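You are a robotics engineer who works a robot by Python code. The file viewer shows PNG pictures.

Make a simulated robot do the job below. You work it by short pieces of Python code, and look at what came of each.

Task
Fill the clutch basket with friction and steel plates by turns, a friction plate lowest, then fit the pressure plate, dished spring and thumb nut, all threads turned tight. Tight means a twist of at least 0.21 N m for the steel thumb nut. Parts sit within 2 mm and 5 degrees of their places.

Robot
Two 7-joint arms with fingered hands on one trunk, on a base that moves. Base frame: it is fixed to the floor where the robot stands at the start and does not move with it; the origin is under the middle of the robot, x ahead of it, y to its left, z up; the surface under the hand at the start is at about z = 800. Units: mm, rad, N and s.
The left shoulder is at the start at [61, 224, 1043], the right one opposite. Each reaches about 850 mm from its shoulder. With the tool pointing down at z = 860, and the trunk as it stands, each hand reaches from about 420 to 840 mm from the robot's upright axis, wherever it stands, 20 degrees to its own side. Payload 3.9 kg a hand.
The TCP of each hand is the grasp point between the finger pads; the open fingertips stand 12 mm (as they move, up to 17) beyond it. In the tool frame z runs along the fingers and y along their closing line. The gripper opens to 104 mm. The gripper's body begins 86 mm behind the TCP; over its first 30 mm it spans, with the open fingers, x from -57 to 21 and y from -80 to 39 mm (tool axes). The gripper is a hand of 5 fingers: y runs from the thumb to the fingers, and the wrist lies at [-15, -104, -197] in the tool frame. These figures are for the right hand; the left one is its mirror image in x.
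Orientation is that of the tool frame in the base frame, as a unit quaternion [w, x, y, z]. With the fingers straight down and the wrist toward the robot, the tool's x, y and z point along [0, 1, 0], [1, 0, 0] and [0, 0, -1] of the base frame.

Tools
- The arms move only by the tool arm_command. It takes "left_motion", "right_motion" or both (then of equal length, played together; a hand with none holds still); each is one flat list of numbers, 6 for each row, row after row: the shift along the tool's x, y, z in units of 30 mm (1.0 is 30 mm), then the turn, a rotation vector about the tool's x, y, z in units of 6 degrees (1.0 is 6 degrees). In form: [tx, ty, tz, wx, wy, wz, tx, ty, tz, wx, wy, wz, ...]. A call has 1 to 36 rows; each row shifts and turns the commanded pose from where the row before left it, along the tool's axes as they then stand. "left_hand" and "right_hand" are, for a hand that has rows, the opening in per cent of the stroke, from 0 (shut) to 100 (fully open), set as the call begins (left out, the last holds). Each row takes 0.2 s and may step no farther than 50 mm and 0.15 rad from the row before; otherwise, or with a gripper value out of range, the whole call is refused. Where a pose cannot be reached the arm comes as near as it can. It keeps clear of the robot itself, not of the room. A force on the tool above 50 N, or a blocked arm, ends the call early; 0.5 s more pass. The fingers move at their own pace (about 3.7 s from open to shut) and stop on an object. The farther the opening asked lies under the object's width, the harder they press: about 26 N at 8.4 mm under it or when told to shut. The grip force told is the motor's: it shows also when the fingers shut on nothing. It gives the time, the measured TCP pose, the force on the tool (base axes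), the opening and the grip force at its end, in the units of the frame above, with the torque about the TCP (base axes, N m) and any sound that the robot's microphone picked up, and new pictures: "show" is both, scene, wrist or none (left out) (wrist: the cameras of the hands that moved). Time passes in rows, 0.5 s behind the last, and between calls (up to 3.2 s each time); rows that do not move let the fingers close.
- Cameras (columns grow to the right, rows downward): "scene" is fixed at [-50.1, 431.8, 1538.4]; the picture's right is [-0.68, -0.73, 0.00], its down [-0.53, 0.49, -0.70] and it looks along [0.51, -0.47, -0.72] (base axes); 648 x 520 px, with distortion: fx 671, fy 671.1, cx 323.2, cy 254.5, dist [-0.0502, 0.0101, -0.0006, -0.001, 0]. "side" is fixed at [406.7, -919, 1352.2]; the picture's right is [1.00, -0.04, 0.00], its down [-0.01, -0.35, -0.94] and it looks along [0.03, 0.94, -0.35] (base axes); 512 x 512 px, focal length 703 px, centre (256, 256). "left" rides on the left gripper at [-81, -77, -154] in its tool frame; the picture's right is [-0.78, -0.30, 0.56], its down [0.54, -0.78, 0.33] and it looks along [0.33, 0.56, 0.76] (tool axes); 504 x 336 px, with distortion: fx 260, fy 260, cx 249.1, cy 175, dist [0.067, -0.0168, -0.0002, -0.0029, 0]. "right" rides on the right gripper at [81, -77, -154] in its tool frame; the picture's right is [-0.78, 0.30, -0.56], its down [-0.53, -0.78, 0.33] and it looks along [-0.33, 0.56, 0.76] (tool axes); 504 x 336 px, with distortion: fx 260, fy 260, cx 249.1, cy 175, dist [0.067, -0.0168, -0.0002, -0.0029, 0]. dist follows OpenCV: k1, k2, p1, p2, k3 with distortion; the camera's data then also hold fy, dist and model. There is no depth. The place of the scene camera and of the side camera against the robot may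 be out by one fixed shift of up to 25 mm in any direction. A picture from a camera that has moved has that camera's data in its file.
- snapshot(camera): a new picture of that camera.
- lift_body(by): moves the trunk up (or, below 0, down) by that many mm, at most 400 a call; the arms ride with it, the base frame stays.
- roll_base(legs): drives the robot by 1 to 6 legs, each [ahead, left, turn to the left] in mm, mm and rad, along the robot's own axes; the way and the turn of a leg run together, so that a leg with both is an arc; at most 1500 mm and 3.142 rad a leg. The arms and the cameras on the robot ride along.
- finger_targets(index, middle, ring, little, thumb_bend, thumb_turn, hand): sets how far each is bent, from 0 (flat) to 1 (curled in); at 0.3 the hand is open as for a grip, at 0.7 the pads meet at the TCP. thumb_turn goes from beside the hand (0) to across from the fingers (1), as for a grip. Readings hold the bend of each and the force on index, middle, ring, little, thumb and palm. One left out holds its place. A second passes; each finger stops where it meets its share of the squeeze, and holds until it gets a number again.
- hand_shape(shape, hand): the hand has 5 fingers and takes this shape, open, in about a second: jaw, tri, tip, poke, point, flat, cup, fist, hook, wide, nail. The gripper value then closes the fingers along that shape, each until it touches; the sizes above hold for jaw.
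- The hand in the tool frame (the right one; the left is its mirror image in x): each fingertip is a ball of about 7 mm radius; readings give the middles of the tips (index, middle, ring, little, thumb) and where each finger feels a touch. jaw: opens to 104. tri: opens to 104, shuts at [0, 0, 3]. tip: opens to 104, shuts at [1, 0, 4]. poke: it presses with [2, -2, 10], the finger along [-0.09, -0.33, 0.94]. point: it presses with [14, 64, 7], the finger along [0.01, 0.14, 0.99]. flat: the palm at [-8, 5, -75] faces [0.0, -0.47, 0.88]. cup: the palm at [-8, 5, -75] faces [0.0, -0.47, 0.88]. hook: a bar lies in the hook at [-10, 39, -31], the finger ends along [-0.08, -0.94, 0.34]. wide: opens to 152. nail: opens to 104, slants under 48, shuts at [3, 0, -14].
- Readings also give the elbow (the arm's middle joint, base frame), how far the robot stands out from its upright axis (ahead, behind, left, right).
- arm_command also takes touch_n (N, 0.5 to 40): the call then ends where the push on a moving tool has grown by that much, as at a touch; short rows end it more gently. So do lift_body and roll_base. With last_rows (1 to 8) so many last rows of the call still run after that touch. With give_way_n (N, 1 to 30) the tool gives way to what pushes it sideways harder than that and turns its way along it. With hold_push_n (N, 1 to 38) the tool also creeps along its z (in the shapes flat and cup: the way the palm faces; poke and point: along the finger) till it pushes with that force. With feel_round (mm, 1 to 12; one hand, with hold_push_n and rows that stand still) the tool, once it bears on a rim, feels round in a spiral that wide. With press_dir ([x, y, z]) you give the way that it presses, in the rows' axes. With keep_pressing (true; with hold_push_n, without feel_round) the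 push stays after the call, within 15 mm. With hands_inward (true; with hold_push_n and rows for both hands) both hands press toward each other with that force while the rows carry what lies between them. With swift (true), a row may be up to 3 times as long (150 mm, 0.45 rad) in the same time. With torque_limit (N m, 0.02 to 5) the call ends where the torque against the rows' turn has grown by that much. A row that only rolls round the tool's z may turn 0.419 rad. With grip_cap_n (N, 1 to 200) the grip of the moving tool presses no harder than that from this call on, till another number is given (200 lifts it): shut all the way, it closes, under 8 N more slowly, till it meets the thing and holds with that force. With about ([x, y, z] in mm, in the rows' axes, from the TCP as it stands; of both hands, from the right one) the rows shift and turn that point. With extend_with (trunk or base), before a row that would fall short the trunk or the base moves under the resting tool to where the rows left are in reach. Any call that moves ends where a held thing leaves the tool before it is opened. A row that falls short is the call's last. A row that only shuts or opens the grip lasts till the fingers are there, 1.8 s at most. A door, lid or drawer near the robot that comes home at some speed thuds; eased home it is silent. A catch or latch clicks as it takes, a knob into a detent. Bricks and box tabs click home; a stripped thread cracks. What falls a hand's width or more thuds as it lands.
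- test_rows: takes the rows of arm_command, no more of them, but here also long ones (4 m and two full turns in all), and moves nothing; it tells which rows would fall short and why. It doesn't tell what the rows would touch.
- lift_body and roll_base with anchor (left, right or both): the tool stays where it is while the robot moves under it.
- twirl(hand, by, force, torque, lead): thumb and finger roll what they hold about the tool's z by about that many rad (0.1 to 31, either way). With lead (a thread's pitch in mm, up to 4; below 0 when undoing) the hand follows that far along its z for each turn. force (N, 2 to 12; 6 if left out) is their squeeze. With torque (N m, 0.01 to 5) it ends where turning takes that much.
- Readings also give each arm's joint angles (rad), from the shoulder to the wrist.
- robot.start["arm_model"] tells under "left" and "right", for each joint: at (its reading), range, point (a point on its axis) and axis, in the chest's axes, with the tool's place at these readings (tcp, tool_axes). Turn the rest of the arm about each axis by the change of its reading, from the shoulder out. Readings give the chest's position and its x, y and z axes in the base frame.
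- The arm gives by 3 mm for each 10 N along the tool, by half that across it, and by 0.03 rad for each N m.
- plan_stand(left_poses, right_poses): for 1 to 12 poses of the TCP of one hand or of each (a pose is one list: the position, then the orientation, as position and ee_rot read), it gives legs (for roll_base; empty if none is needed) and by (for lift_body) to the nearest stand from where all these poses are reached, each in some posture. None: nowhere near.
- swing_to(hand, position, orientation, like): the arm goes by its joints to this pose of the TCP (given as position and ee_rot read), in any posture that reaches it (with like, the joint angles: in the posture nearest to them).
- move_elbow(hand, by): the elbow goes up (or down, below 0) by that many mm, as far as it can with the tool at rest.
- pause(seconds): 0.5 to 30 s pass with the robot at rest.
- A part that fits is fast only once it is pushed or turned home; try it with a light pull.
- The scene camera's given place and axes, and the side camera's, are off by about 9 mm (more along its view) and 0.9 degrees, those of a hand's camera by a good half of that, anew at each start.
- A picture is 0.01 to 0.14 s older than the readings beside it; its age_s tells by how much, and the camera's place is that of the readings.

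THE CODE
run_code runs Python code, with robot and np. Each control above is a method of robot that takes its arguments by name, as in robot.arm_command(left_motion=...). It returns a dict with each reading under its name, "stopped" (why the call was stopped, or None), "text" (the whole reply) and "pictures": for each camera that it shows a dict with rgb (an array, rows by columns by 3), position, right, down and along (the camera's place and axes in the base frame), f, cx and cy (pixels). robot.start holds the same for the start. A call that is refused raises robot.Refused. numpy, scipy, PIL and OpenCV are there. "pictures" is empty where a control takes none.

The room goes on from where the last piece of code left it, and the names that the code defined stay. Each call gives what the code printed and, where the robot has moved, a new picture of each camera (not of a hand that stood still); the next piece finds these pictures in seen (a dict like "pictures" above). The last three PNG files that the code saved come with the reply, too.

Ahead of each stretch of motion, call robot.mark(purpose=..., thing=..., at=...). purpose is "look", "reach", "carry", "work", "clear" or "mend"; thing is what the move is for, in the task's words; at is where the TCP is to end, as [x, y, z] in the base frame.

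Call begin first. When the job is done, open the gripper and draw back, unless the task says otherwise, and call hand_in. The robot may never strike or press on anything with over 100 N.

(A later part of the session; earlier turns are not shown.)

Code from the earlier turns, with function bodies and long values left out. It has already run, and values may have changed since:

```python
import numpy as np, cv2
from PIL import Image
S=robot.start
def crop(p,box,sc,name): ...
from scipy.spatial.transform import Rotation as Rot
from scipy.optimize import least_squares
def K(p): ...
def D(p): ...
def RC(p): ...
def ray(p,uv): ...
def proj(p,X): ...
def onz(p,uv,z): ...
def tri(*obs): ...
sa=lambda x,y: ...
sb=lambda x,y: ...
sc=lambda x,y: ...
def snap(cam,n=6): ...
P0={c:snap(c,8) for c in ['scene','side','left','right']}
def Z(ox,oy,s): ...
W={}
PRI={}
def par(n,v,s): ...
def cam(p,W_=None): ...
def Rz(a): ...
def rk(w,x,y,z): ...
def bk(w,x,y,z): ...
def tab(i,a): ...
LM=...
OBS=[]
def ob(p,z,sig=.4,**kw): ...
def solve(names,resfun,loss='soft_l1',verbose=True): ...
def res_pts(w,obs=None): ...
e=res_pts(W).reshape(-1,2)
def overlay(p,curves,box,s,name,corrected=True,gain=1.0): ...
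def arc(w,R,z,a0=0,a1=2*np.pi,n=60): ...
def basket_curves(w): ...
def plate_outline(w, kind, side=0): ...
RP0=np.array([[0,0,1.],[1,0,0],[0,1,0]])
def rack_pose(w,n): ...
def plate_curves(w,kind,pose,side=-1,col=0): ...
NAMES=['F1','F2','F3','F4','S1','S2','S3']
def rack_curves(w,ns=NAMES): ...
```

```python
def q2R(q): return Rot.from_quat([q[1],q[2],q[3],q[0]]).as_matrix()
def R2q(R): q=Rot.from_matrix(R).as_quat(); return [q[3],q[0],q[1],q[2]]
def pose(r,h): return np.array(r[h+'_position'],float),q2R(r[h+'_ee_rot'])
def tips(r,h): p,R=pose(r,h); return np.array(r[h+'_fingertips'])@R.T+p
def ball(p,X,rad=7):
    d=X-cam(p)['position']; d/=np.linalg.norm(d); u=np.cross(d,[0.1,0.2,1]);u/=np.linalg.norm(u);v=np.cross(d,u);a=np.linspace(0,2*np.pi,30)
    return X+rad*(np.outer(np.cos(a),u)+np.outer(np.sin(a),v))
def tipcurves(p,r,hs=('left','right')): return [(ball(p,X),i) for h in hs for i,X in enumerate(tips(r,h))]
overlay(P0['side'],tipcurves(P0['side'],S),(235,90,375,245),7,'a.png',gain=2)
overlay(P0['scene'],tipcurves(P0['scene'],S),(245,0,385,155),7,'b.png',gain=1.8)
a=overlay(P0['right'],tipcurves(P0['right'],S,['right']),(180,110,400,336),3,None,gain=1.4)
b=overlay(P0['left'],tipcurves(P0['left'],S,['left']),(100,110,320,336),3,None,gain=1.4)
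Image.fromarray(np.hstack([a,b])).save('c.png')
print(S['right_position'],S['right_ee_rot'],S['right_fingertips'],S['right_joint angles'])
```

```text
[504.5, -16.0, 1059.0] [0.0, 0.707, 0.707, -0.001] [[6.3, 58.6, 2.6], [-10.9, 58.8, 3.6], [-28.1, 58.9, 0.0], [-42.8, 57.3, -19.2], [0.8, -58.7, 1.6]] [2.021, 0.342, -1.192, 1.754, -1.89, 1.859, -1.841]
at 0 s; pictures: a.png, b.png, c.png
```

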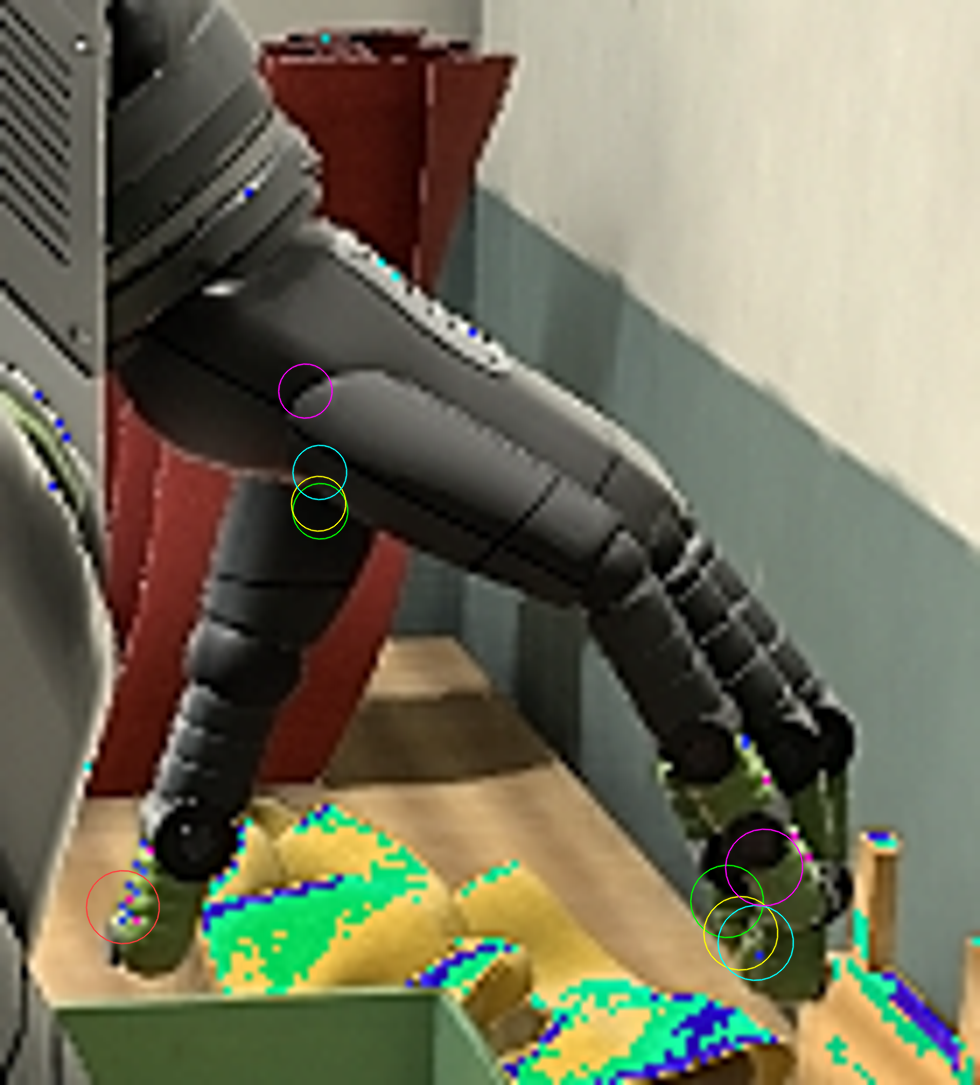

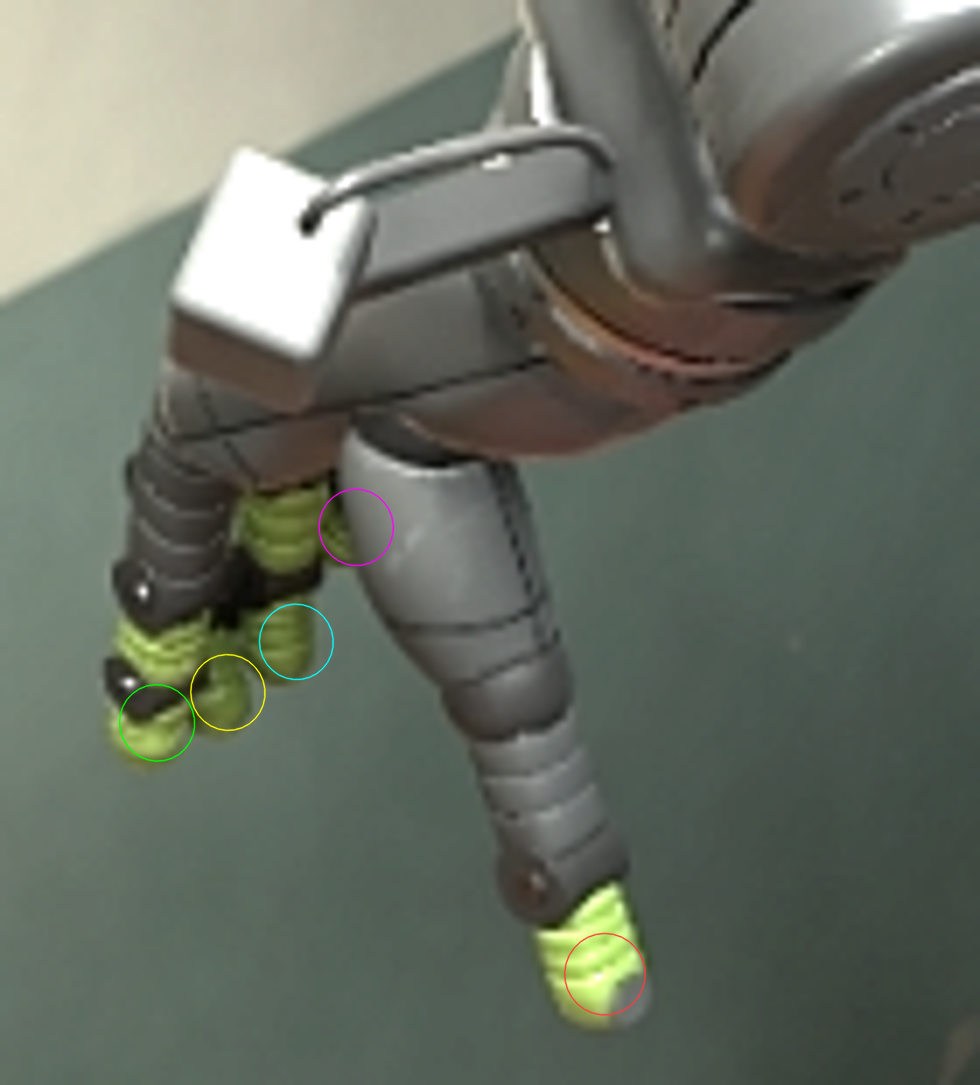

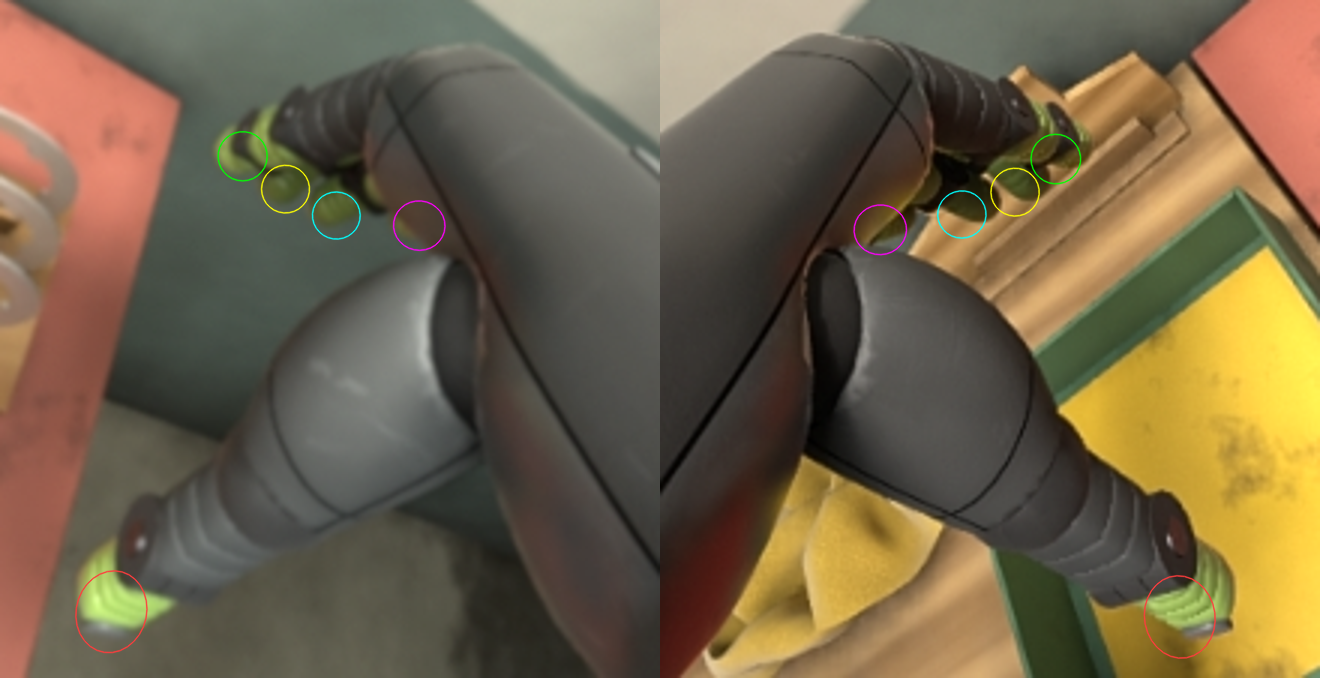

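```python
def overlay(p,curves,box,s,name,corrected=True,gain=1.0):
    q=cam(p) if corrected else p
    im=np.array(Image.fromarray(np.clip(p['rgb'].astype(float)*gain,0,255).astype(np.uint8)).crop(box).resize((int((box[2]-box[0])*s),int((box[3]-box[1])*s)),Image.BICUBIC)).copy()
    cols=[(0,255,0),(255,255,0),(0,255,255),(255,0,255),(255,60,60),(80,80,255)]
    for i,c in enumerate(curves):
        col=cols[0]
        if isinstance(c,tuple): c,k=c; col=cols[k%6]
        uv=(proj(q,c)+.5-np.array(box[:2]))*s-.5
        if len(uv)==1: cv2.circle(im,tuple(int(a) for a in uv[0]*16),48,col,1,cv2.LINE_AA,4)
        else: cv2.polylines(im,[np.round(np.clip(uv,-1e4,1e4)*16).astype(np.int32)],False,col,1,cv2.LINE_AA,4)
    if name: Image.fromarray(im).save(name)
    return im
AM=S['arm_model']
def rv(v): return cv2.Rodrigues(np.array(v,float))[0]
def fk(h,q,chest):
    m=AM[h]; R=np.eye(3); t=np.zeros(3); pts=[]
    for i in range(7):
        p=np.array(m['point'][i]); a=np.array(m['axis'][i]); a=a/np.linalg.norm(a); pts.append(R@p+t)
        Ri=rv(a*(q[i]-m['at'][i])); t=t+R@(p-Ri@p); R=R@Ri
    cp,cR=chest
    return cp+cR@(R@m['tcp']+t), cR@R@np.array(m['tool_axes']).T, np.array(pts)@cR.T+cp
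def chest(r): return np.array(r['chest position']),np.array(r['chest axes']).T
print(fk('left',S['left_joint angles'],chest(S)))
def ik(h,p,R,ch,q0,wq=2.):
    lo,hi=np.array(AM[h]['range']).T; q0=np.clip(q0,lo+.02,hi-.02); mid=(lo+hi)/2
    def f(q):
        a,B,_=fk(h,q,ch); return np.r_[a-p,200*Rot.from_matrix(B@R.T).as_rotvec(),wq*(q-q0)*.3,wq*((q-mid)/(hi-lo)*2)**5]
    r=least_squares(f,q0,bounds=(lo,hi),max_nfev=60); return r.x,np.linalg.norm(r.fun[:6])
def toolR(head,tilt,h='left'):
    # closing line (tool y) at heading, fingers tilted about it toward the index side by tilt
    y=np.array([np.cos(head),np.sin(head),0]); z=np.array([0,0,-1.]); x=np.cross(y,z)
    return np.c_[x,y,z]@rv([0,tilt*(1 if h=='right' else -1),0])
rad=np.radians
YAW=.126
Rr=toolR(YAW+rad(90),rad(60)); print(Rr[:,2])
B=bk(W,0,0,48)
for (dx,dy,dth) in [(0,0,0),(-150,0,0),(-200,-100,0),(-200,-200,0),(-150,-250,0),(-250,-200,0),(-200,-300,0)]:
    cp,cR=chest(S); ch=(Rz(dth)@cp+[dx,dy,0],Rz(dth)@cR); print('stand',dx,dy,dth)
    q=np.array(S['left_joint angles'])
    for n,p,R in [('F1',rack_pose(W,'F1')[0],Rr),('F4',rack_pose(W,'F4')[0],Rr),('S3',rack_pose(W,'S3')[0],Rr),('B37',B,toolR(YAW+rad(30),rad(-30))),('B-23',B,toolR(YAW-rad(30),rad(-30))),('Bdown',B,toolR(0,0)),('pp',LM['pp'](W),toolR(rad(-10),0))]:
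        q,e=ik('left',p,R,ch,q); pts=fk('left',q,ch)[2]; print('  ',n,round(e,1),q,'elbow',pts[3].round(),'wrist',pts[5].round())
```

```text
(array([ 440.49,  309.66, 1068.94]), array([[-0.  ,  1.  ,  0.01],
       [ 1.  ,  0.  ,  0.01],
       [ 0.01,  0.01, -1.  ]]), array([[  61.89,  154.86, 1043.27],
       [  61.89,  224.36, 1043.29],
       [ 113.5 ,  307.66, 1035.66],
       [ 244.87,  496.67, 1033.79],
       [ 283.17,  449.8 , 1111.83],
       [ 334.48,  323.01, 1265.48],
       [ 367.85,  323.43, 1221.82]]))
[ 0.86  0.11 -0.5 ]
stand 0 0 0
   F1 0.0 [ 0.5  -0.15 -0.54  2.02 -1.13 -1.77  2.02] elbow [179. 165. 742.] wrist [367.  40. 945.]
   F4 0.0 [ 0.72 -0.13 -0.43  1.7  -0.98 -1.67  2.12] elbow [243. 175. 774.] wrist [462.  52. 945.]
   S3 0.0 [ 0.9  -0.3  -0.71  1.32 -0.95 -1.87  2.41] elbow [279. 115. 822.] wrist [464. -93. 943.]
   B37 43.0 [ 0.14 -0.4  -0.79  2.35 -1.62 -2.01  0.02] elbow [ 65.  83. 747.] wrist [236.  11. 986.]
   B-23 42.7 [ 0.19 -0.4  -0.82  2.51 -1.16 -2.01 -0.69] elbow [ 80.  83. 748.] wrist [ 208.   44. 1019.]
   Bdown 70.8 [ 0.2  -0.4  -0.61  2.51 -0.95 -2.01 -0.14] elbow [ 86.  86. 747.] wrist [ 238.   74. 1009.]
   pp 0.1 [ 0.24 -0.4  -0.8   2.36 -0.65 -2.01  0.12] elbow [ 95.  84. 748.] wrist [ 238.   12. 1006.]
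stand -150 0 0
   F1 0.0 [ 0.91 -0.06 -0.54  1.44 -0.8  -1.69  2.3 ] elbow [143. 196. 812.] wrist [367.  40. 945.]
   F4 0.0 [ 1.18 -0.09 -0.53  0.9  -0.7  -1.46  2.47] elbow [196. 183. 884.] wrist [462.  52. 945.]
   S3 9.9 [ 1.56 -0.4  -1.51  0.22  0.23 -1.39  2.9 ] elbow [201.  78. 989.] wrist [454. -83. 944.]
   B37 0.0 [ 2.22  0.14 -2.18  1.8   1.61 -1.72  1.95] elbow [ 208.  254. 1181.] wrist [ 272.    4. 1023.]
   B-23 0.0 [ 2.1   0.54 -2.01  2.31  0.87 -1.51  1.29] elbow [ 187.  378. 1134.] wrist [ 174.   97. 1023.]
   Bdown 0.0 [ 1.93  0.8  -1.77  2.29  0.96 -1.4   1.58] elbow [ 150.  447. 1082.] wrist [ 199.  150. 1042.]
   pp 0.0 [ 1.8   0.33 -1.74  1.94  0.9  -1.36  1.56] elbow [ 228.  310. 1055.] wrist [ 238.   11. 1006.]
stand -200 -100 0
   F1 0.0 [ 1.    0.14 -0.48  1.33 -0.61 -1.53  2.31] elbow [112. 160. 833.] wrist [367.  40. 945.]
   F4 0.0 [ 1.31 -0.01 -0.39  0.62 -0.7  -1.18  2.46] elbow [166. 114. 921.] wrist [462.  52. 945.]
   S3 12.3 [ 1.53 -0.29 -0.85  0.13 -0.4  -1.17  2.77] elbow [168.  18. 990.] wrist [450. -82. 943.]
   B37 137.5 [ 1.64 -0.25 -0.61  0.03 -0.24 -1.95  0.73] elbow [ 177.   33. 1027.] wrist [470. -35. 989.]
   B-23 0.1 [ 1.01  0.76 -0.77  2.23  0.47 -1.76  0.32] elbow [ 54. 340. 888.] wrist [ 174.   97. 1023.]
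   Bdown 0.0 [ 1.22  0.99 -0.94  2.14  0.88 -1.51  0.97] elbow [ 34. 390. 957.] wrist [ 199.  150. 1042.]
   pp 0.0 [ 1.45  0.6  -1.33  1.92  0.79 -1.42  1.11] elbow [133. 293. 965.] wrist [ 238.   11. 1006.]
stand -200 -200 0
   F1 0.0 [ 0.96  0.33 -0.4   1.36 -0.47 -1.41  2.25] elbow [ 96. 122. 835.] wrist [367.  40. 945.]
   F4 0.0 [ 1.28  0.13 -0.26  0.67 -0.67 -1.05  2.33] elbow [161.  62. 913.] wrist [462.  52. 945.]
   S3 0.0 [ 1.37 -0.1  -0.42  0.48 -0.74 -1.19  2.55] elbow [171. -16. 940.] wrist [464. -93. 943.]
   B37 0.0 [ 0.83 -0.21  0.11  1.85 -1.05 -1.85 -0.19] elbow [ 72. -43. 800.] wrist [ 272.    4. 1023.]
   B-23 0.1 [ 0.62  0.27  0.11  2.2   0.16 -1.85 -0.6 ] elbow [ 14. 113. 766.] wrist [ 174.   97. 1023.]
   Bdown 0.0 [ 0.72  0.97 -0.25  2.06  0.88 -1.57  0.53] elbow [-23. 291. 890.] wrist [ 199.  150. 1042.]
   pp 0.0 [ 1.09  0.76 -0.86  1.99  0.76 -1.48  0.75] elbow [ 66. 239. 902.] wrist [ 238.   11. 1006.]
stand -150 -250 0
   F1 0.0 [ 0.8   0.42 -0.25  1.59 -0.42 -1.42  2.15] elbow [103. 103. 810.] wrist [367.  40. 945.]
   F4 0.0 [ 1.07  0.24 -0.15  1.06 -0.58 -1.13  2.13] elbow [172.  50. 857.] wrist [462.  52. 945.]
   S3 0.0 [ 1.08  0.02 -0.29  1.05 -0.75 -1.31  2.28] elbow [182. -24. 856.] wrist [464. -93. 943.]
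   B37 0.0 [ 0.76 -0.19  0.23  2.05 -1.02 -1.83 -0.37] elbow [106. -82. 785.] wrist [ 272.    4. 1023.]
   B-23 0.1 [ 0.44  0.52  0.25  2.32  0.45 -1.81 -0.48] elbow [  3. 142. 776.] wrist [ 174.   97. 1023.]
   Bdown 0.0 [ 0.35  1.1   0.12  2.15  1.01 -1.49  0.46] elbow [-43. 267. 902.] wrist [ 199.  150. 1042.]
   pp 0.0 [ 0.87  0.91 -0.62  2.17  0.81 -1.49  0.69] elbow [ 57. 227. 892.] wrist [ 238.   11. 1006.]
stand -250 -200 0
   F1 0.0 [ 1.13  0.29 -0.5   1.06 -0.43 -1.3   2.35] elbow [ 80. 110. 875.] wrist [367.  40. 945.]
   F4 22.5 [ 1.53  0.08 -0.43  0.13 -0.66 -0.79  2.56] elbow [135.  43. 991.] wrist [434.  60. 944.]
   S3 30.6 [ 1.54 -0.12 -0.63  0.13 -0.56 -0.95  2.68] elbow [132. -26. 991.] wrist [428. -73. 943.]
   B37 113.5 [ 1.68 -0.03 -0.35  0.03 -0.45 -1.75  0.57] elbow [ 140.    7. 1040.] wrist [ 441.    0. 1010.]
   B-23 180.3 [ 1.78  0.19  0.11  0.03 -0.13 -1.5  -0.72] elbow [ 133.   88. 1073.] wrist [ 431.  143. 1073.]
   Bdown 150.8 [ 1.77  0.32  0.3   0.03 -0.07 -1.57 -0.39] elbow [ 121.  132. 1068.] wrist [ 410.  224. 1064.]
   pp 138.9 [ 1.71 -0.03  0.29  0.03 -0.16 -1.44 -0.22] elbow [ 140.   22. 1049.] wrist [ 442.   12. 1027.]
stand -200 -300 0
   F1 0.0 [ 0.96  0.49 -0.33  1.29 -0.32 -1.25  2.21] elbow [ 81.  73. 849.] wrist [367.  40. 945.]
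   F4 0.0 [ 1.35  0.27 -0.23  0.49 -0.61 -0.85  2.28] elbow [162.   6. 939.] wrist [462.  52. 945.]
   S3 0.0 [ 1.28  0.04 -0.22  0.64 -0.78 -1.08  2.37] elbow [163. -67. 914.] wrist [464. -93. 943.]
   B37 0.0 [ 0.88 -0.09  0.34  1.82 -0.92 -1.73 -0.33] elbow [  87. -100.  806.] wrist [ 272.    4. 1023.]
   B-23 0.1 [ 0.54  0.54  0.28  2.07  0.47 -1.7  -0.61] elbow [-21.  98. 790.] wrist [ 174.   97. 1023.]
   Bdown 0.0 [ 0.54  1.02  0.04  1.87  0.99 -1.49  0.24] elbow [-59. 204. 892.] wrist [ 199.  150. 1042.]
   pp 0.0 [ 0.86  0.89 -0.51  1.95  0.86 -1.42  0.46] elbow [ 10. 173. 888.] wrist [ 238.   11. 1006.]
at 0 s; pictures: none, as the robot has not moved
```

```python
g=lambda p:(255*(p['f32']/255)**.5).astype(np.uint8)
crop(g(P0['side']),(0,0,512,512),2,'a.png'); crop(g(P0['scene']),(0,0,648,520),1.7,'b.png')
for (dx,dy,dz) in [(-130,-230,140),(-130,-200,180),(-110,-230,180)]:
    cp,cR=chest(S); ch=(cp+[dx,dy,dz],cR); print('stand',dx,dy,dz)
    for n,p,R in [('F1',rack_pose(W,'F1')[0],Rr),('F4',rack_pose(W,'F4')[0],Rr),('S3',rack_pose(W,'S3')[0],Rr),('B37',B,toolR(YAW+rad(30),rad(-30))),('B-23',B,toolR(YAW-rad(30),rad(-30))),('Bdown',B+[0,0,25],toolR(rad(30),0)),('pp',LM['pp'](W),toolR(rad(10),0))]:
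        q,e=ik('left',p,R,ch,np.array([.8,.3,-.3,1.6,-.3,-1.4,1.])); pts=fk('left',q,ch)[2]; print('  ',n,round(e,1),q,'elbow',pts[3].round(),'wrist',pts[5].round())
PL=lambda p,R:[float(a) for a in list(p)+R2q(R)]
print(robot.plan_stand(left_poses=[PL(rack_pose(W,n)[0],Rr) for n in ('F1','F4','S1','S3')]+[PL(B,toolR(YAW+rad(30),rad(-30))),PL(B+[0,0,60],toolR(YAW+rad(30),rad(-30))),PL(B+[0,0,40],toolR(rad(30),0))])['text'])
```

```text
stand -130 -230 140
   F1 0.0 [ 0.55  0.1   0.02  1.45 -0.79 -1.04  2.19] elbow [ 69.  29. 887.] wrist [367.  40. 945.]
   F4 0.0 [ 0.89  0.11  0.    0.91 -0.9  -0.88  2.36] elbow [160.  29. 950.] wrist [462.  52. 945.]
   S3 0.0 [ 0.93 -0.04 -0.29  0.85 -0.94 -1.13  2.58] elbow [169. -24. 957.] wrist [464. -93. 943.]
   B37 0.0 [ 0.37 -0.06  0.08  1.99 -0.81 -1.71  0.08] elbow [ 14. -24. 866.] wrist [ 272.    4. 1023.]
   B-23 0.0 [ 0.28  1.27 -0.58  2.25  0.26 -1.07  0.51] elbow [ -40.  304. 1078.] wrist [ 174.   97. 1023.]
   Bdown 0.0 [ 0.3   1.1  -0.33  2.23  0.48 -1.5   1.23] elbow [ -30.  283. 1032.] wrist [ 206.   96. 1067.]
   pp 0.0 [ 0.44  0.61 -0.57  2.1   0.17 -1.51  0.89] elbow [ 19. 173. 922.] wrist [ 232.  -25. 1006.]
stand -130 -200 180
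   F1 0.0 [ 0.53  0.07 -0.04  1.35 -0.9  -1.01  2.34] elbow [ 64.  45. 924.] wrist [367.  40. 945.]
   F4 0.0 [ 0.9   0.06 -0.03  0.77 -1.03 -0.85  2.55] elbow [162.  44. 990.] wrist [462.  52. 945.]
   S3 0.1 [ 0.98 -0.1  -0.34  0.61 -1.02 -1.09  2.78] elbow [ 179.  -15. 1011.] wrist [464. -93. 943.]
   B37 0.0 [ 0.31 -0.05 -0.03  1.92 -0.81 -1.69  0.25] elbow [ -6.   9. 901.] wrist [ 272.    4. 1023.]
   B-23 0.0 [ 0.29  1.11 -0.66  2.2   0.12 -1.12  0.5 ] elbow [ -35.  312. 1068.] wrist [ 174.   97. 1023.]
   Bdown 0.0 [ 0.27  0.92 -0.38  2.2   0.3  -1.53  1.2 ] elbow [ -30.  281. 1022.] wrist [ 206.   96. 1067.]
   pp 0.0 [ 0.35  0.43 -0.54  2.    0.01 -1.44  0.81] elbow [ -1. 153. 929.] wrist [ 232.  -25. 1006.]
stand -110 -230 180
   F1 0.0 [ 0.47  0.08  0.04  1.43 -0.85 -0.96  2.26] elbow [ 65.  22. 917.] wrist [367.  40. 945.]
   F4 0.0 [ 0.81  0.09  0.04  0.91 -0.97 -0.83  2.43] elbow [161.  25. 972.] wrist [462.  52. 945.]
   S3 0.0 [ 0.85 -0.05 -0.27  0.85 -1.   -1.09  2.65] elbow [171. -26. 979.] wrist [464. -93. 943.]
   B37 0.0 [ 0.25 -0.01  0.04  1.99 -0.75 -1.66  0.2 ] elbow [ -4.  -8. 898.] wrist [ 272.    4. 1023.]
   B-23 0.0 [ 0.22  1.27 -0.68  2.22  0.1  -1.01  0.64] elbow [ -27.  303. 1115.] wrist [ 174.   97. 1023.]
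   Bdown 0.0 [ 0.07  0.9  -0.13  2.23  0.31 -1.48  1.08] elbow [ -51.  249. 1016.] wrist [ 206.   96. 1067.]
   pp 0.0 [ 0.28  0.55 -0.51  2.08  0.06 -1.41  0.84] elbow [ -2. 156. 941.] wrist [ 232.  -25. 1006.]
legs: [[-75.0, -150.0, 0.0]]
by: -100.0
at 0 s; pictures: scene, side, a.png, b.png
```

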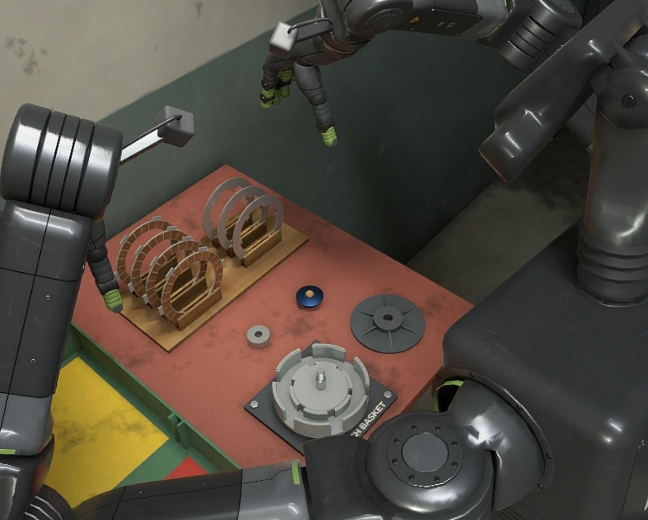

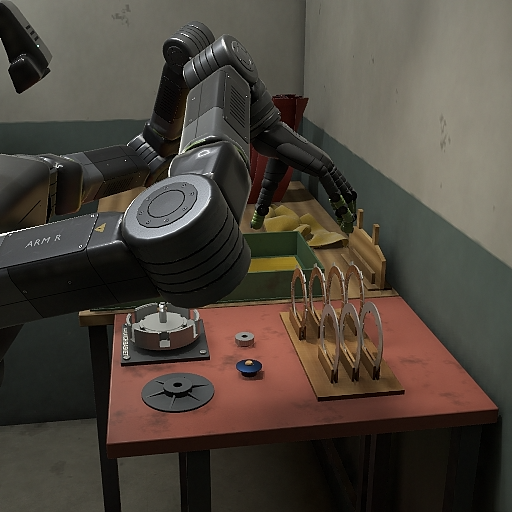

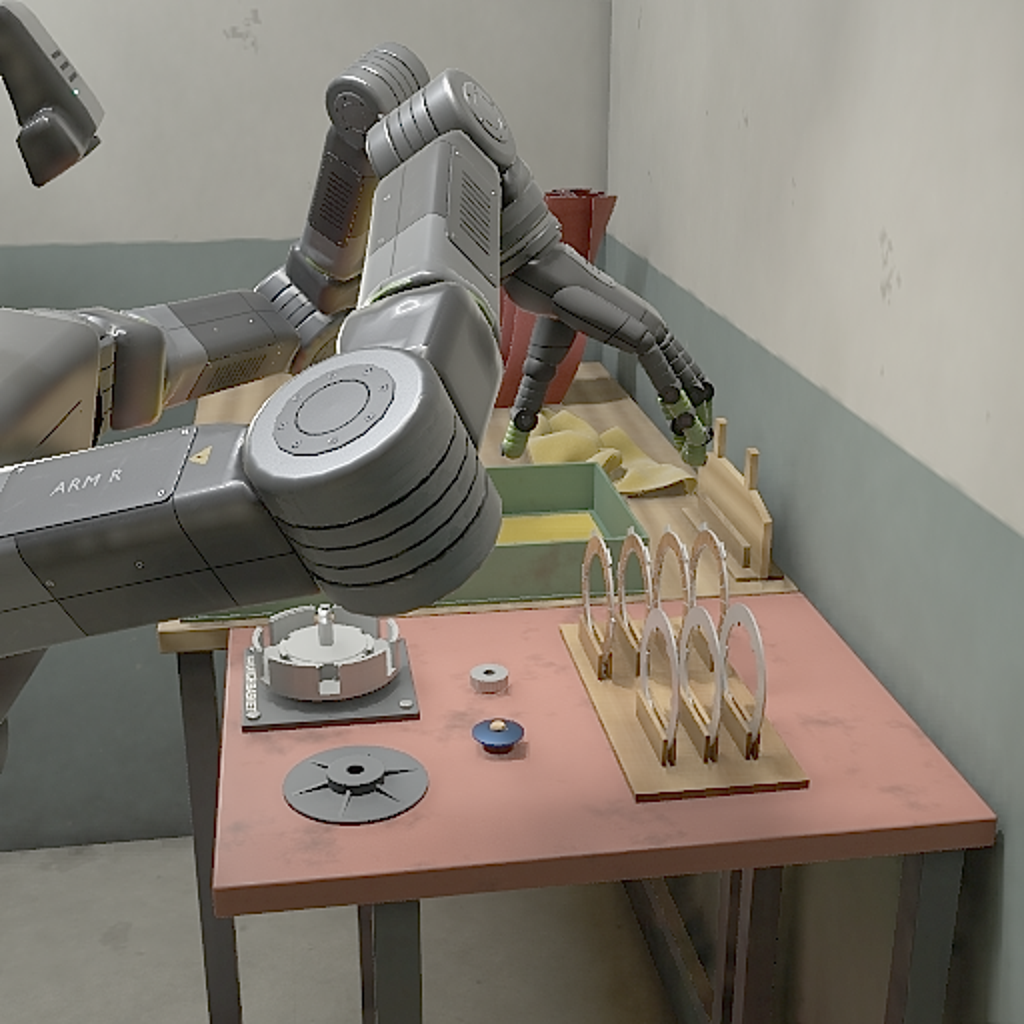

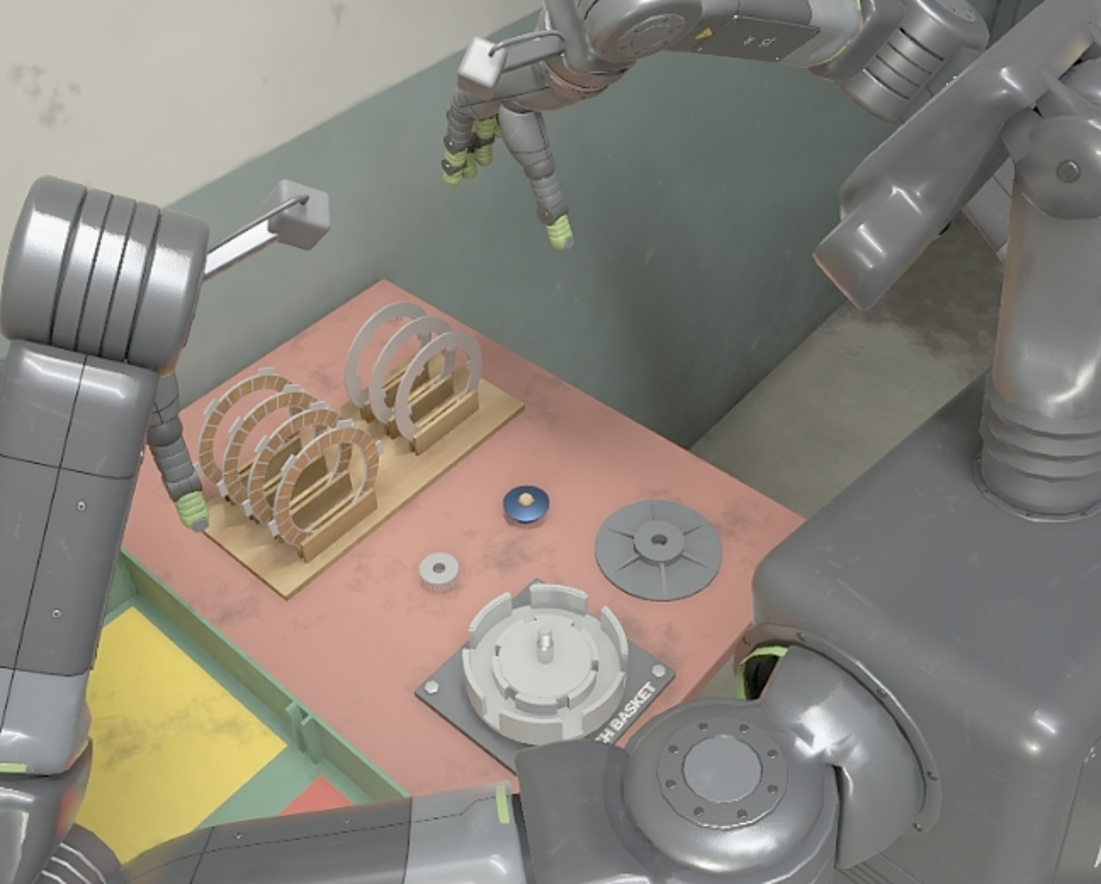

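```python
def brief(r,h='left'):
    print('t',r.get('clock'),'stopped',r['stopped'])
    for k in ['position','ee_rot','wrist_force','ft_torque','gripper_width','finger_force','bend','finger forces','fingertips','joint angles','elbow']:
        if h+'_'+k in r: print(' ',k,r[h+'_'+k])
    known=set(S.keys())
    for k in r:
        if k not in known: print('  *',k,r[k])
robot.mark(purpose='reach',thing='friction plate',at=[448,317,1202])
r=robot.lift_body(by=140); print(r['text'])
```

```text
clock: 2.3
left_position: [447.7, 317.0, 1203.0]
left_ee_rot: [-0.001, 0.707, 0.708, 0.003]
left_wrist_force: [-0.2, -0.5, 0.7]
left_ft_torque: [0.0, 0.02, 0.0]
left_gripper_width: 103.8
left_finger_force: 0.1
left_shape: jaw
left_bend: [0.3, 0.3, 0.3, 0.3, 0.3, 0.97]
left_finger forces: [0.0, 0.0, 0.0, 0.1, 0.1, 0.0]
left_fingertips: [[-6.0, 57.6, 2.3], [11.3, 58.4, 4.3], [28.4, 59.8, -0.1], [43.0, 56.7, -18.5], [0.0, -59.3, 2.3]]
left_joint angles: [1.391, 0.909, -0.503, 1.934, 1.182, -2.021, 0.654]
left_elbow: [224.2, 475.2, 1166.0]
right_position: [505.6, -15.1, 1197.2]
right_ee_rot: [0.0, 0.707, 0.707, 0.0]
right_wrist_force: [0.4, -0.1, -0.3]
right_ft_torque: [0.01, 0.0, 0.02]
right_gripper_width: 103.5
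right_finger_force: 0.1
right_shape: jaw
right_bend: [0.3, 0.3, 0.3, 0.3, 0.3, 0.97]
right_finger forces: [0.0, 0.1, 0.0, 0.0, 0.0, 0.0]
right_fingertips: [[6.3, 58.6, 2.6], [-10.9, 58.8, 3.6], [-28.1, 58.9, 0.0], [-42.8, 57.3, -19.2], [0.8, -58.7, 1.6]]
right_joint angles: [1.958, 0.358, -1.388, 1.628, -1.838, 1.658, -1.904]
right_elbow: [311.7, -318.7, 1308.1]
trunk travel left (down, up): [-308.0, 83.0]
robot x, y, heading: [3.4, 1.5, -0.001]
stands out: [581.0, 359.0, 564.0, 376.0]
chest position: [-13.3, 8.9, 1193.6]
chest axes: [[0.9994, -0.0004, -0.0336], [0.0001, 1.0, -0.007], [0.0336, 0.007, 0.9994]]
at 2 s; pictures: scene, right, left, side
```

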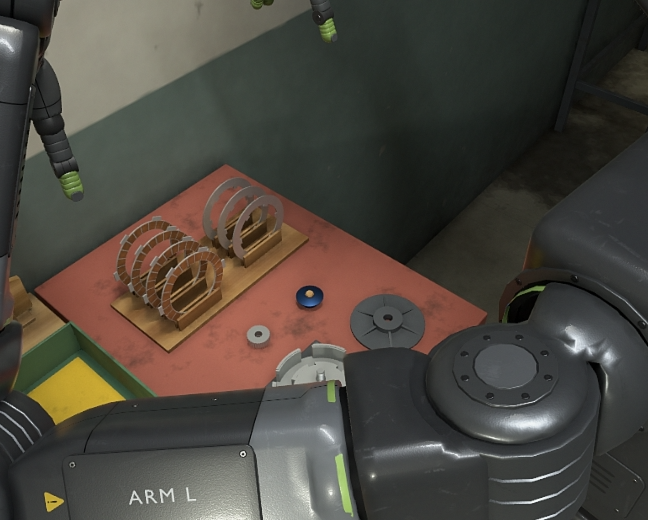

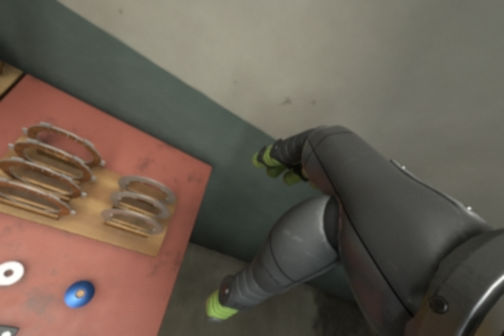

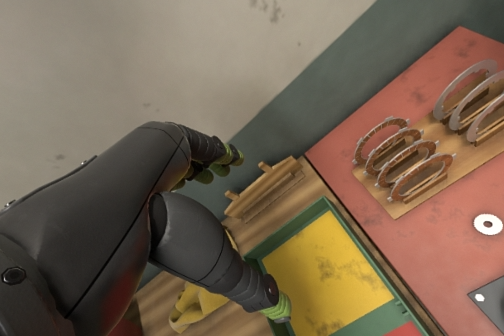

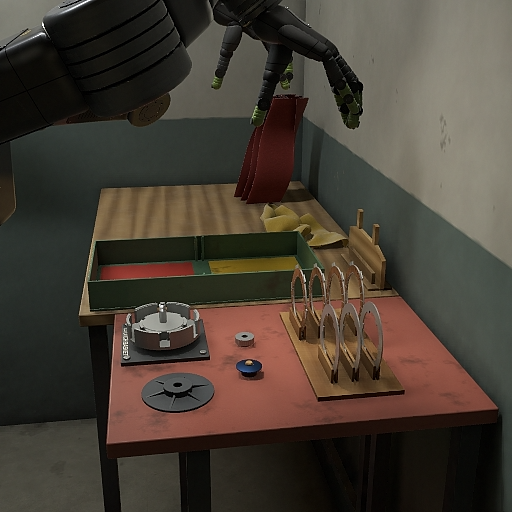

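```python
V={}; RD={}
def views(tag,r,cams=('scene','side','left'),n=5):
    V[tag]={c:snap(c,n) for c in cams}; RD[tag]=r
    for c in cams:
        if c in('left','right'): V[tag][c]['vid']=tag+c
    return V[tag]
V['0']=P0; RD['0']=S
views('1',r,('scene','side','left','right'))
robot.mark(purpose='reach',thing='friction plate',at=[358,87,1203])
r=robot.roll_base(legs=[[-90,-230,0]]); print(r['text'])
_=views('2',r,('scene','side','left','right'))
```

```text
clock: 4.8
left_position: [356.9, 89.8, 1202.3]
left_ee_rot: [-0.001, 0.706, 0.708, 0.0]
left_wrist_force: [0.2, -0.7, -0.2]
left_ft_torque: [0.01, 0.0, 0.0]
left_gripper_width: 103.8
left_finger_force: 0.1
left_shape: jaw
left_bend: [0.3, 0.3, 0.3, 0.3, 0.3, 0.97]
left_finger forces: [0.1, 0.0, 0.0, 0.0, 0.0, 0.0]
left_fingertips: [[-6.0, 57.6, 2.3], [11.3, 58.4, 4.3], [28.4, 59.8, -0.1], [43.0, 56.7, -18.5], [0.0, -59.3, 2.3]]
left_joint angles: [1.377, 0.918, -0.503, 1.904, 1.175, -1.997, 0.627]
left_elbow: [129.9, 248.2, 1164.5]
right_position: [412.8, -241.5, 1197.8]
right_ee_rot: [0.0, 0.706, 0.708, 0.001]
right_wrist_force: [-1.1, 0.1, 0.6]
right_ft_torque: [-0.02, 0.03, -0.01]
right_gripper_width: 103.6
right_finger_force: 0.1
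right_shape: jaw
right_bend: [0.3, 0.3, 0.3, 0.3, 0.3, 0.97]
right_finger forces: [0.0, 0.0, 0.1, 0.0, 0.1, 0.1]
right_fingertips: [[6.3, 58.6, 2.6], [-10.9, 58.8, 3.6], [-28.1, 58.9, 0.0], [-42.8, 57.3, -19.2], [0.8, -58.7, 1.6]]
right_joint angles: [1.957, 0.328, -1.395, 1.588, -1.845, 1.653, -1.916]
right_elbow: [225.6, -536.5, 1311.2]
trunk travel left (down, up): [-308.0, 83.0]
robot x, y, heading: [-91.8, -229.2, -0.0]
stands out: [580.0, 362.0, 559.0, 375.0]
chest position: [-111.3, -224.7, 1194.8]
chest axes: [[0.9996, 0.002, -0.0276], [-0.0021, 1.0, -0.0012], [0.0276, 0.0013, 0.9996]]
at 5 s; pictures: scene, right, left, side
```

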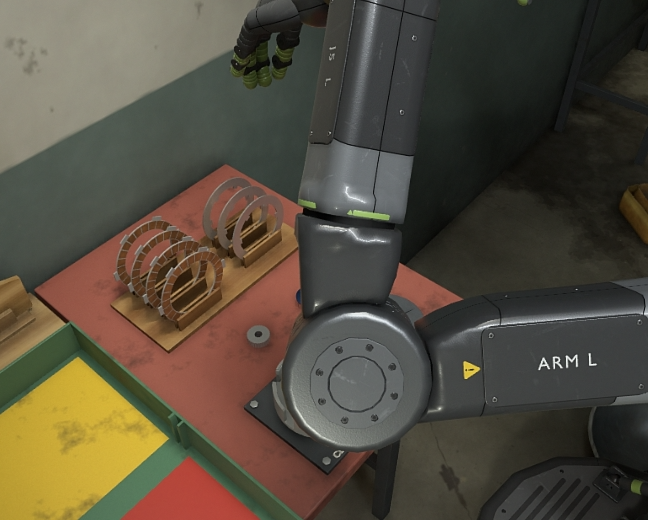

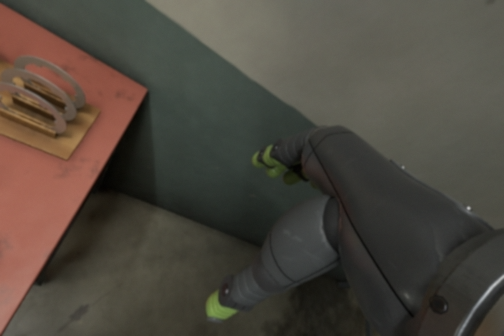

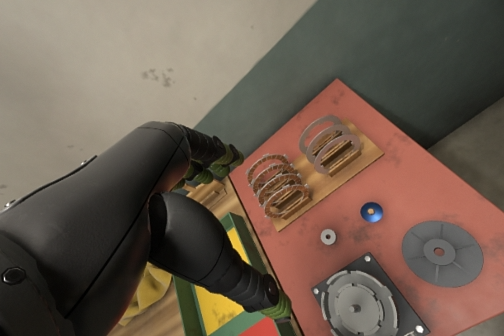

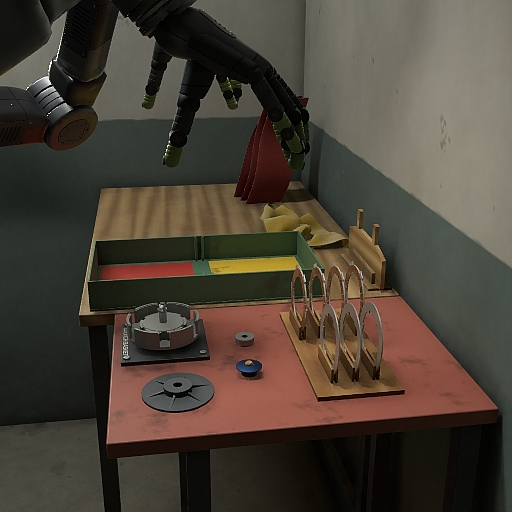

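```python
robot.mark(purpose='reach',thing='friction plate',at=[530,160,859])
r=robot.finger_targets(hand='left',index=.13,middle=.11,thumb_bend=.29); brief(r)
LAST=r
```

```text
t 6.9 stopped None
  position [356.3, 88.8, 1205.8]
  ee_rot [-0.002, 0.706, 0.708, 0.001]
  wrist_force [-0.2, 0.4, -0.3]
  ft_torque [0.02, -0.01, 0.02]
  gripper_width 128.0
  finger_force 0.1
  bend [0.13, 0.11, 0.3, 0.3, 0.13, 0.99]
  finger forces [0.1, 0.0, 0.0, 0.0, 0.1, 0.0]
  fingertips [[-8.8, 80.6, -10.0], [11.2, 89.4, -7.0], [28.4, 59.8, -0.1], [43.0, 56.7, -18.5], [-0.3, -60.8, 1.0]]
  joint angles [1.384, 0.915, -0.503, 1.908, 1.178, -2.005, 0.634]
  elbow [134.3, 249.3, 1164.0]
  * left_mean force [0.1, 0.12, 0.09]
  * right_mean force [-0.19, 0.01, 0.08]
at 7 s; pictures: scene, left, side
```

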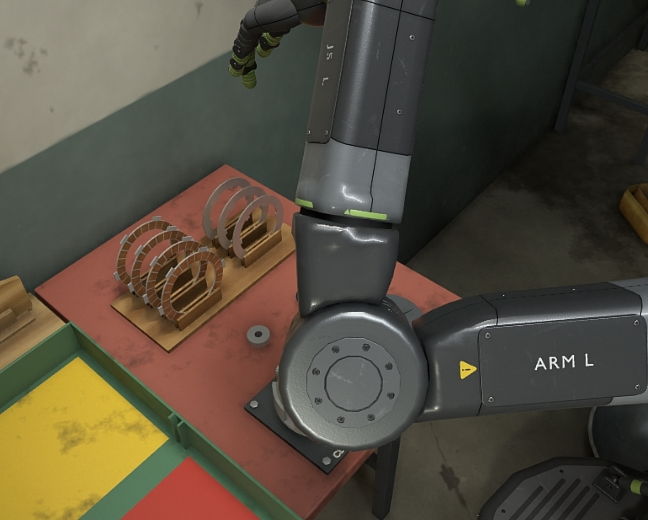

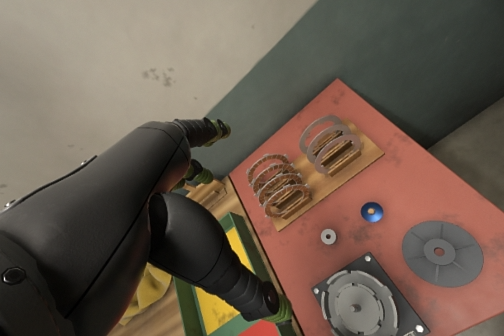

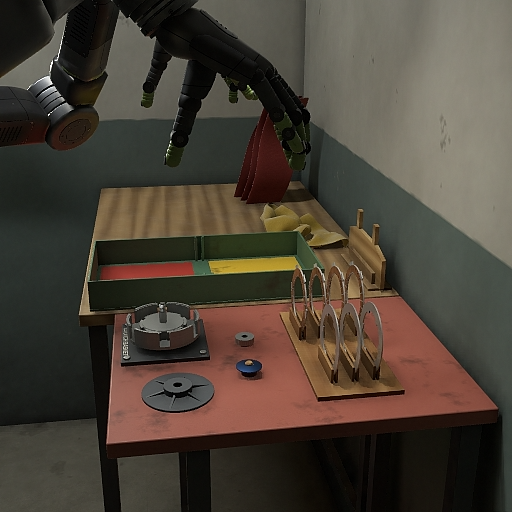

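```python
from scipy.spatial.transform import Slerp
from scipy.ndimage import gaussian_filter1d
def rows_from(poses):
    out=[]
    for (p0,R0),(p1,R1) in zip(poses[:-1],poses[1:]):
        out+=list(R0.T@(p1-p0)/30)+list(np.degrees(Rot.from_matrix(R0.T@R1).as_rotvec())/6)
    return [float(a) for a in out]
def path(wps,v=32,w=.115,blend=12,nmin=2,ramp=2.5):
    # waypoints -> poses, corners rounded, eased at both ends; v mm and w rad per row
    ps=np.array([a for a,b in wps],float); Rs=Rot.from_matrix(np.array([b for a,b in wps]))
    vs=np.broadcast_to(v,(len(wps)-1,))
    d=[max(np.linalg.norm(ps[i+1]-ps[i])/vs[i],(Rs[i].inv()*Rs[i+1]).magnitude()/w,1e-4) for i in range(len(wps)-1)]
    T=np.r_[0,np.cumsum(d)]; N=600; t=np.linspace(0,T[-1],N)
    Pp=np.c_[[np.interp(t,T,ps[:,k]) for k in range(3)]].T; Q=Slerp(T,Rs)(np.clip(t,0,T[-1])).as_quat()
    for i in range(1,N):
        if Q[i]@Q[i-1]<0: Q[i]*=-1
    A=np.c_[Pp,Q]
    if len(wps)>2:
        sg=min(.5/T[-1]*N,N/8); E=np.r_[2*A[0]-A[:0:-1],A,2*A[-1]-A[-2::-1]]; A=gaussian_filter1d(E,sg,axis=0)[N-1:2*N-1]
    n=max(nmin,int(np.ceil(T[-1]+min(ramp,T[-1])))); k=np.arange(n)+.5
    sp=np.minimum(1,np.minimum(k,n-k)/ramp); s=np.r_[0,np.cumsum(sp)]/sp.sum()*T[-1]
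    A=np.c_[[np.interp(s,t,A[:,j]) for j in range(7)]].T
    return [(a[:3],Rot.from_quat(a[3:]).as_matrix()) for a in A]
def gframe(ti,tt):
    ti,tt=np.array(ti,float),np.array(tt,float); y=(ti-tt)/np.linalg.norm(ti-tt); z=np.array([0,0,1.])-y*y[2]; z/=np.linalg.norm(z)
    return (ti+tt)/2,np.c_[np.cross(y,z),y,z]
def mul(A,B): return A[0]+A[1]@B[0],A[1]@B[1]
def inv(A): return -A[1].T@A[0],A[1].T
GF=gframe([-8.4,77,-7.5],[-.2,-57,2.5])
def rack_grasp(n,G,back=0,deep=2.,tilt=60):
    c,Rp=rack_pose(W,n); Rg=toolR(W['rack'][2]+rad(90),rad(tilt))
    return mul((c+Rg[:,2]*(deep-back),Rg),inv(G))
pre=rack_grasp('F1',GF,back=55); print(pre)
ps=path([pose(LAST,'left'),pre]); print(len(ps))
print(robot.test_rows(left_motion=rows_from(ps))['text'])
q=np.array(LAST['left_joint angles'])
for p,R in ps[::2]:
    q,e=ik('left',p,R,chest(LAST),q); pts=fk('left',q,chest(LAST))[2]; print(round(e,1),q,pts[3].round(),pts[5].round())
```

```text
(array([485.77, 149.63, 881.75]), array([[-0.49, -0.09,  0.87],
       [-0.12,  0.99,  0.03],
       [-0.86, -0.09, -0.5 ]]))
21
every row is in reach
left fingertips at the last pose, as now bent (base frame): [[474.0, 230.0, 886.0], [466.0, 237.0, 866.0], [467.0, 205.0, 851.0], [443.0, 200.0, 848.0], [492.0, 89.0, 886.0]]
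0.0 [ 1.9   1.14 -1.25  1.87  1.44 -1.62  0.7 ] [  63.  282. 1248.] [ 252.  103. 1403.]
0.0 [ 2.03  1.19 -1.47  1.91  1.44 -1.49  0.8 ] [  45.  289. 1257.] [ 250.  105. 1384.]
0.0 [ 1.94  1.27 -1.51  2.01  1.28 -1.36  1.05] [  29.  298. 1237.] [ 245.  109. 1335.]
0.0 [ 1.8   1.31 -1.5   2.08  1.07 -1.27  1.34] [  20.  303. 1219.] [ 243.  109. 1284.]
0.0 [ 1.63  1.33 -1.48  2.12  0.84 -1.22  1.65] [  18.  305. 1202.] [ 243.  104. 1233.]
0.0 [ 1.43  1.3  -1.43  2.12  0.6  -1.22  1.97] [  25.  302. 1182.] [ 247.   95. 1182.]
0.0 [ 1.14  1.23 -1.25  2.08  0.37 -1.28  2.23] [  37.  294. 1145.] [ 255.   84. 1132.]
0.0 [ 0.67  1.04 -0.81  2.01  0.13 -1.38  2.3 ] [  39.  268. 1062.] [ 268.   71. 1084.]
0.0 [ 0.36  0.66 -0.37  1.89 -0.19 -1.37  2.17] [ 25. 187. 953.] [ 285.   57. 1037.]
0.0 [ 0.29  0.29 -0.12  1.73 -0.5  -1.22  2.13] [ 23.  84. 896.] [307.  43. 993.]
0.0 [ 0.29  0.14 -0.01  1.66 -0.62 -1.14  2.14] [ 27.  40. 888.] [317.  37. 977.]
at 7 s; pictures: scene, side
```

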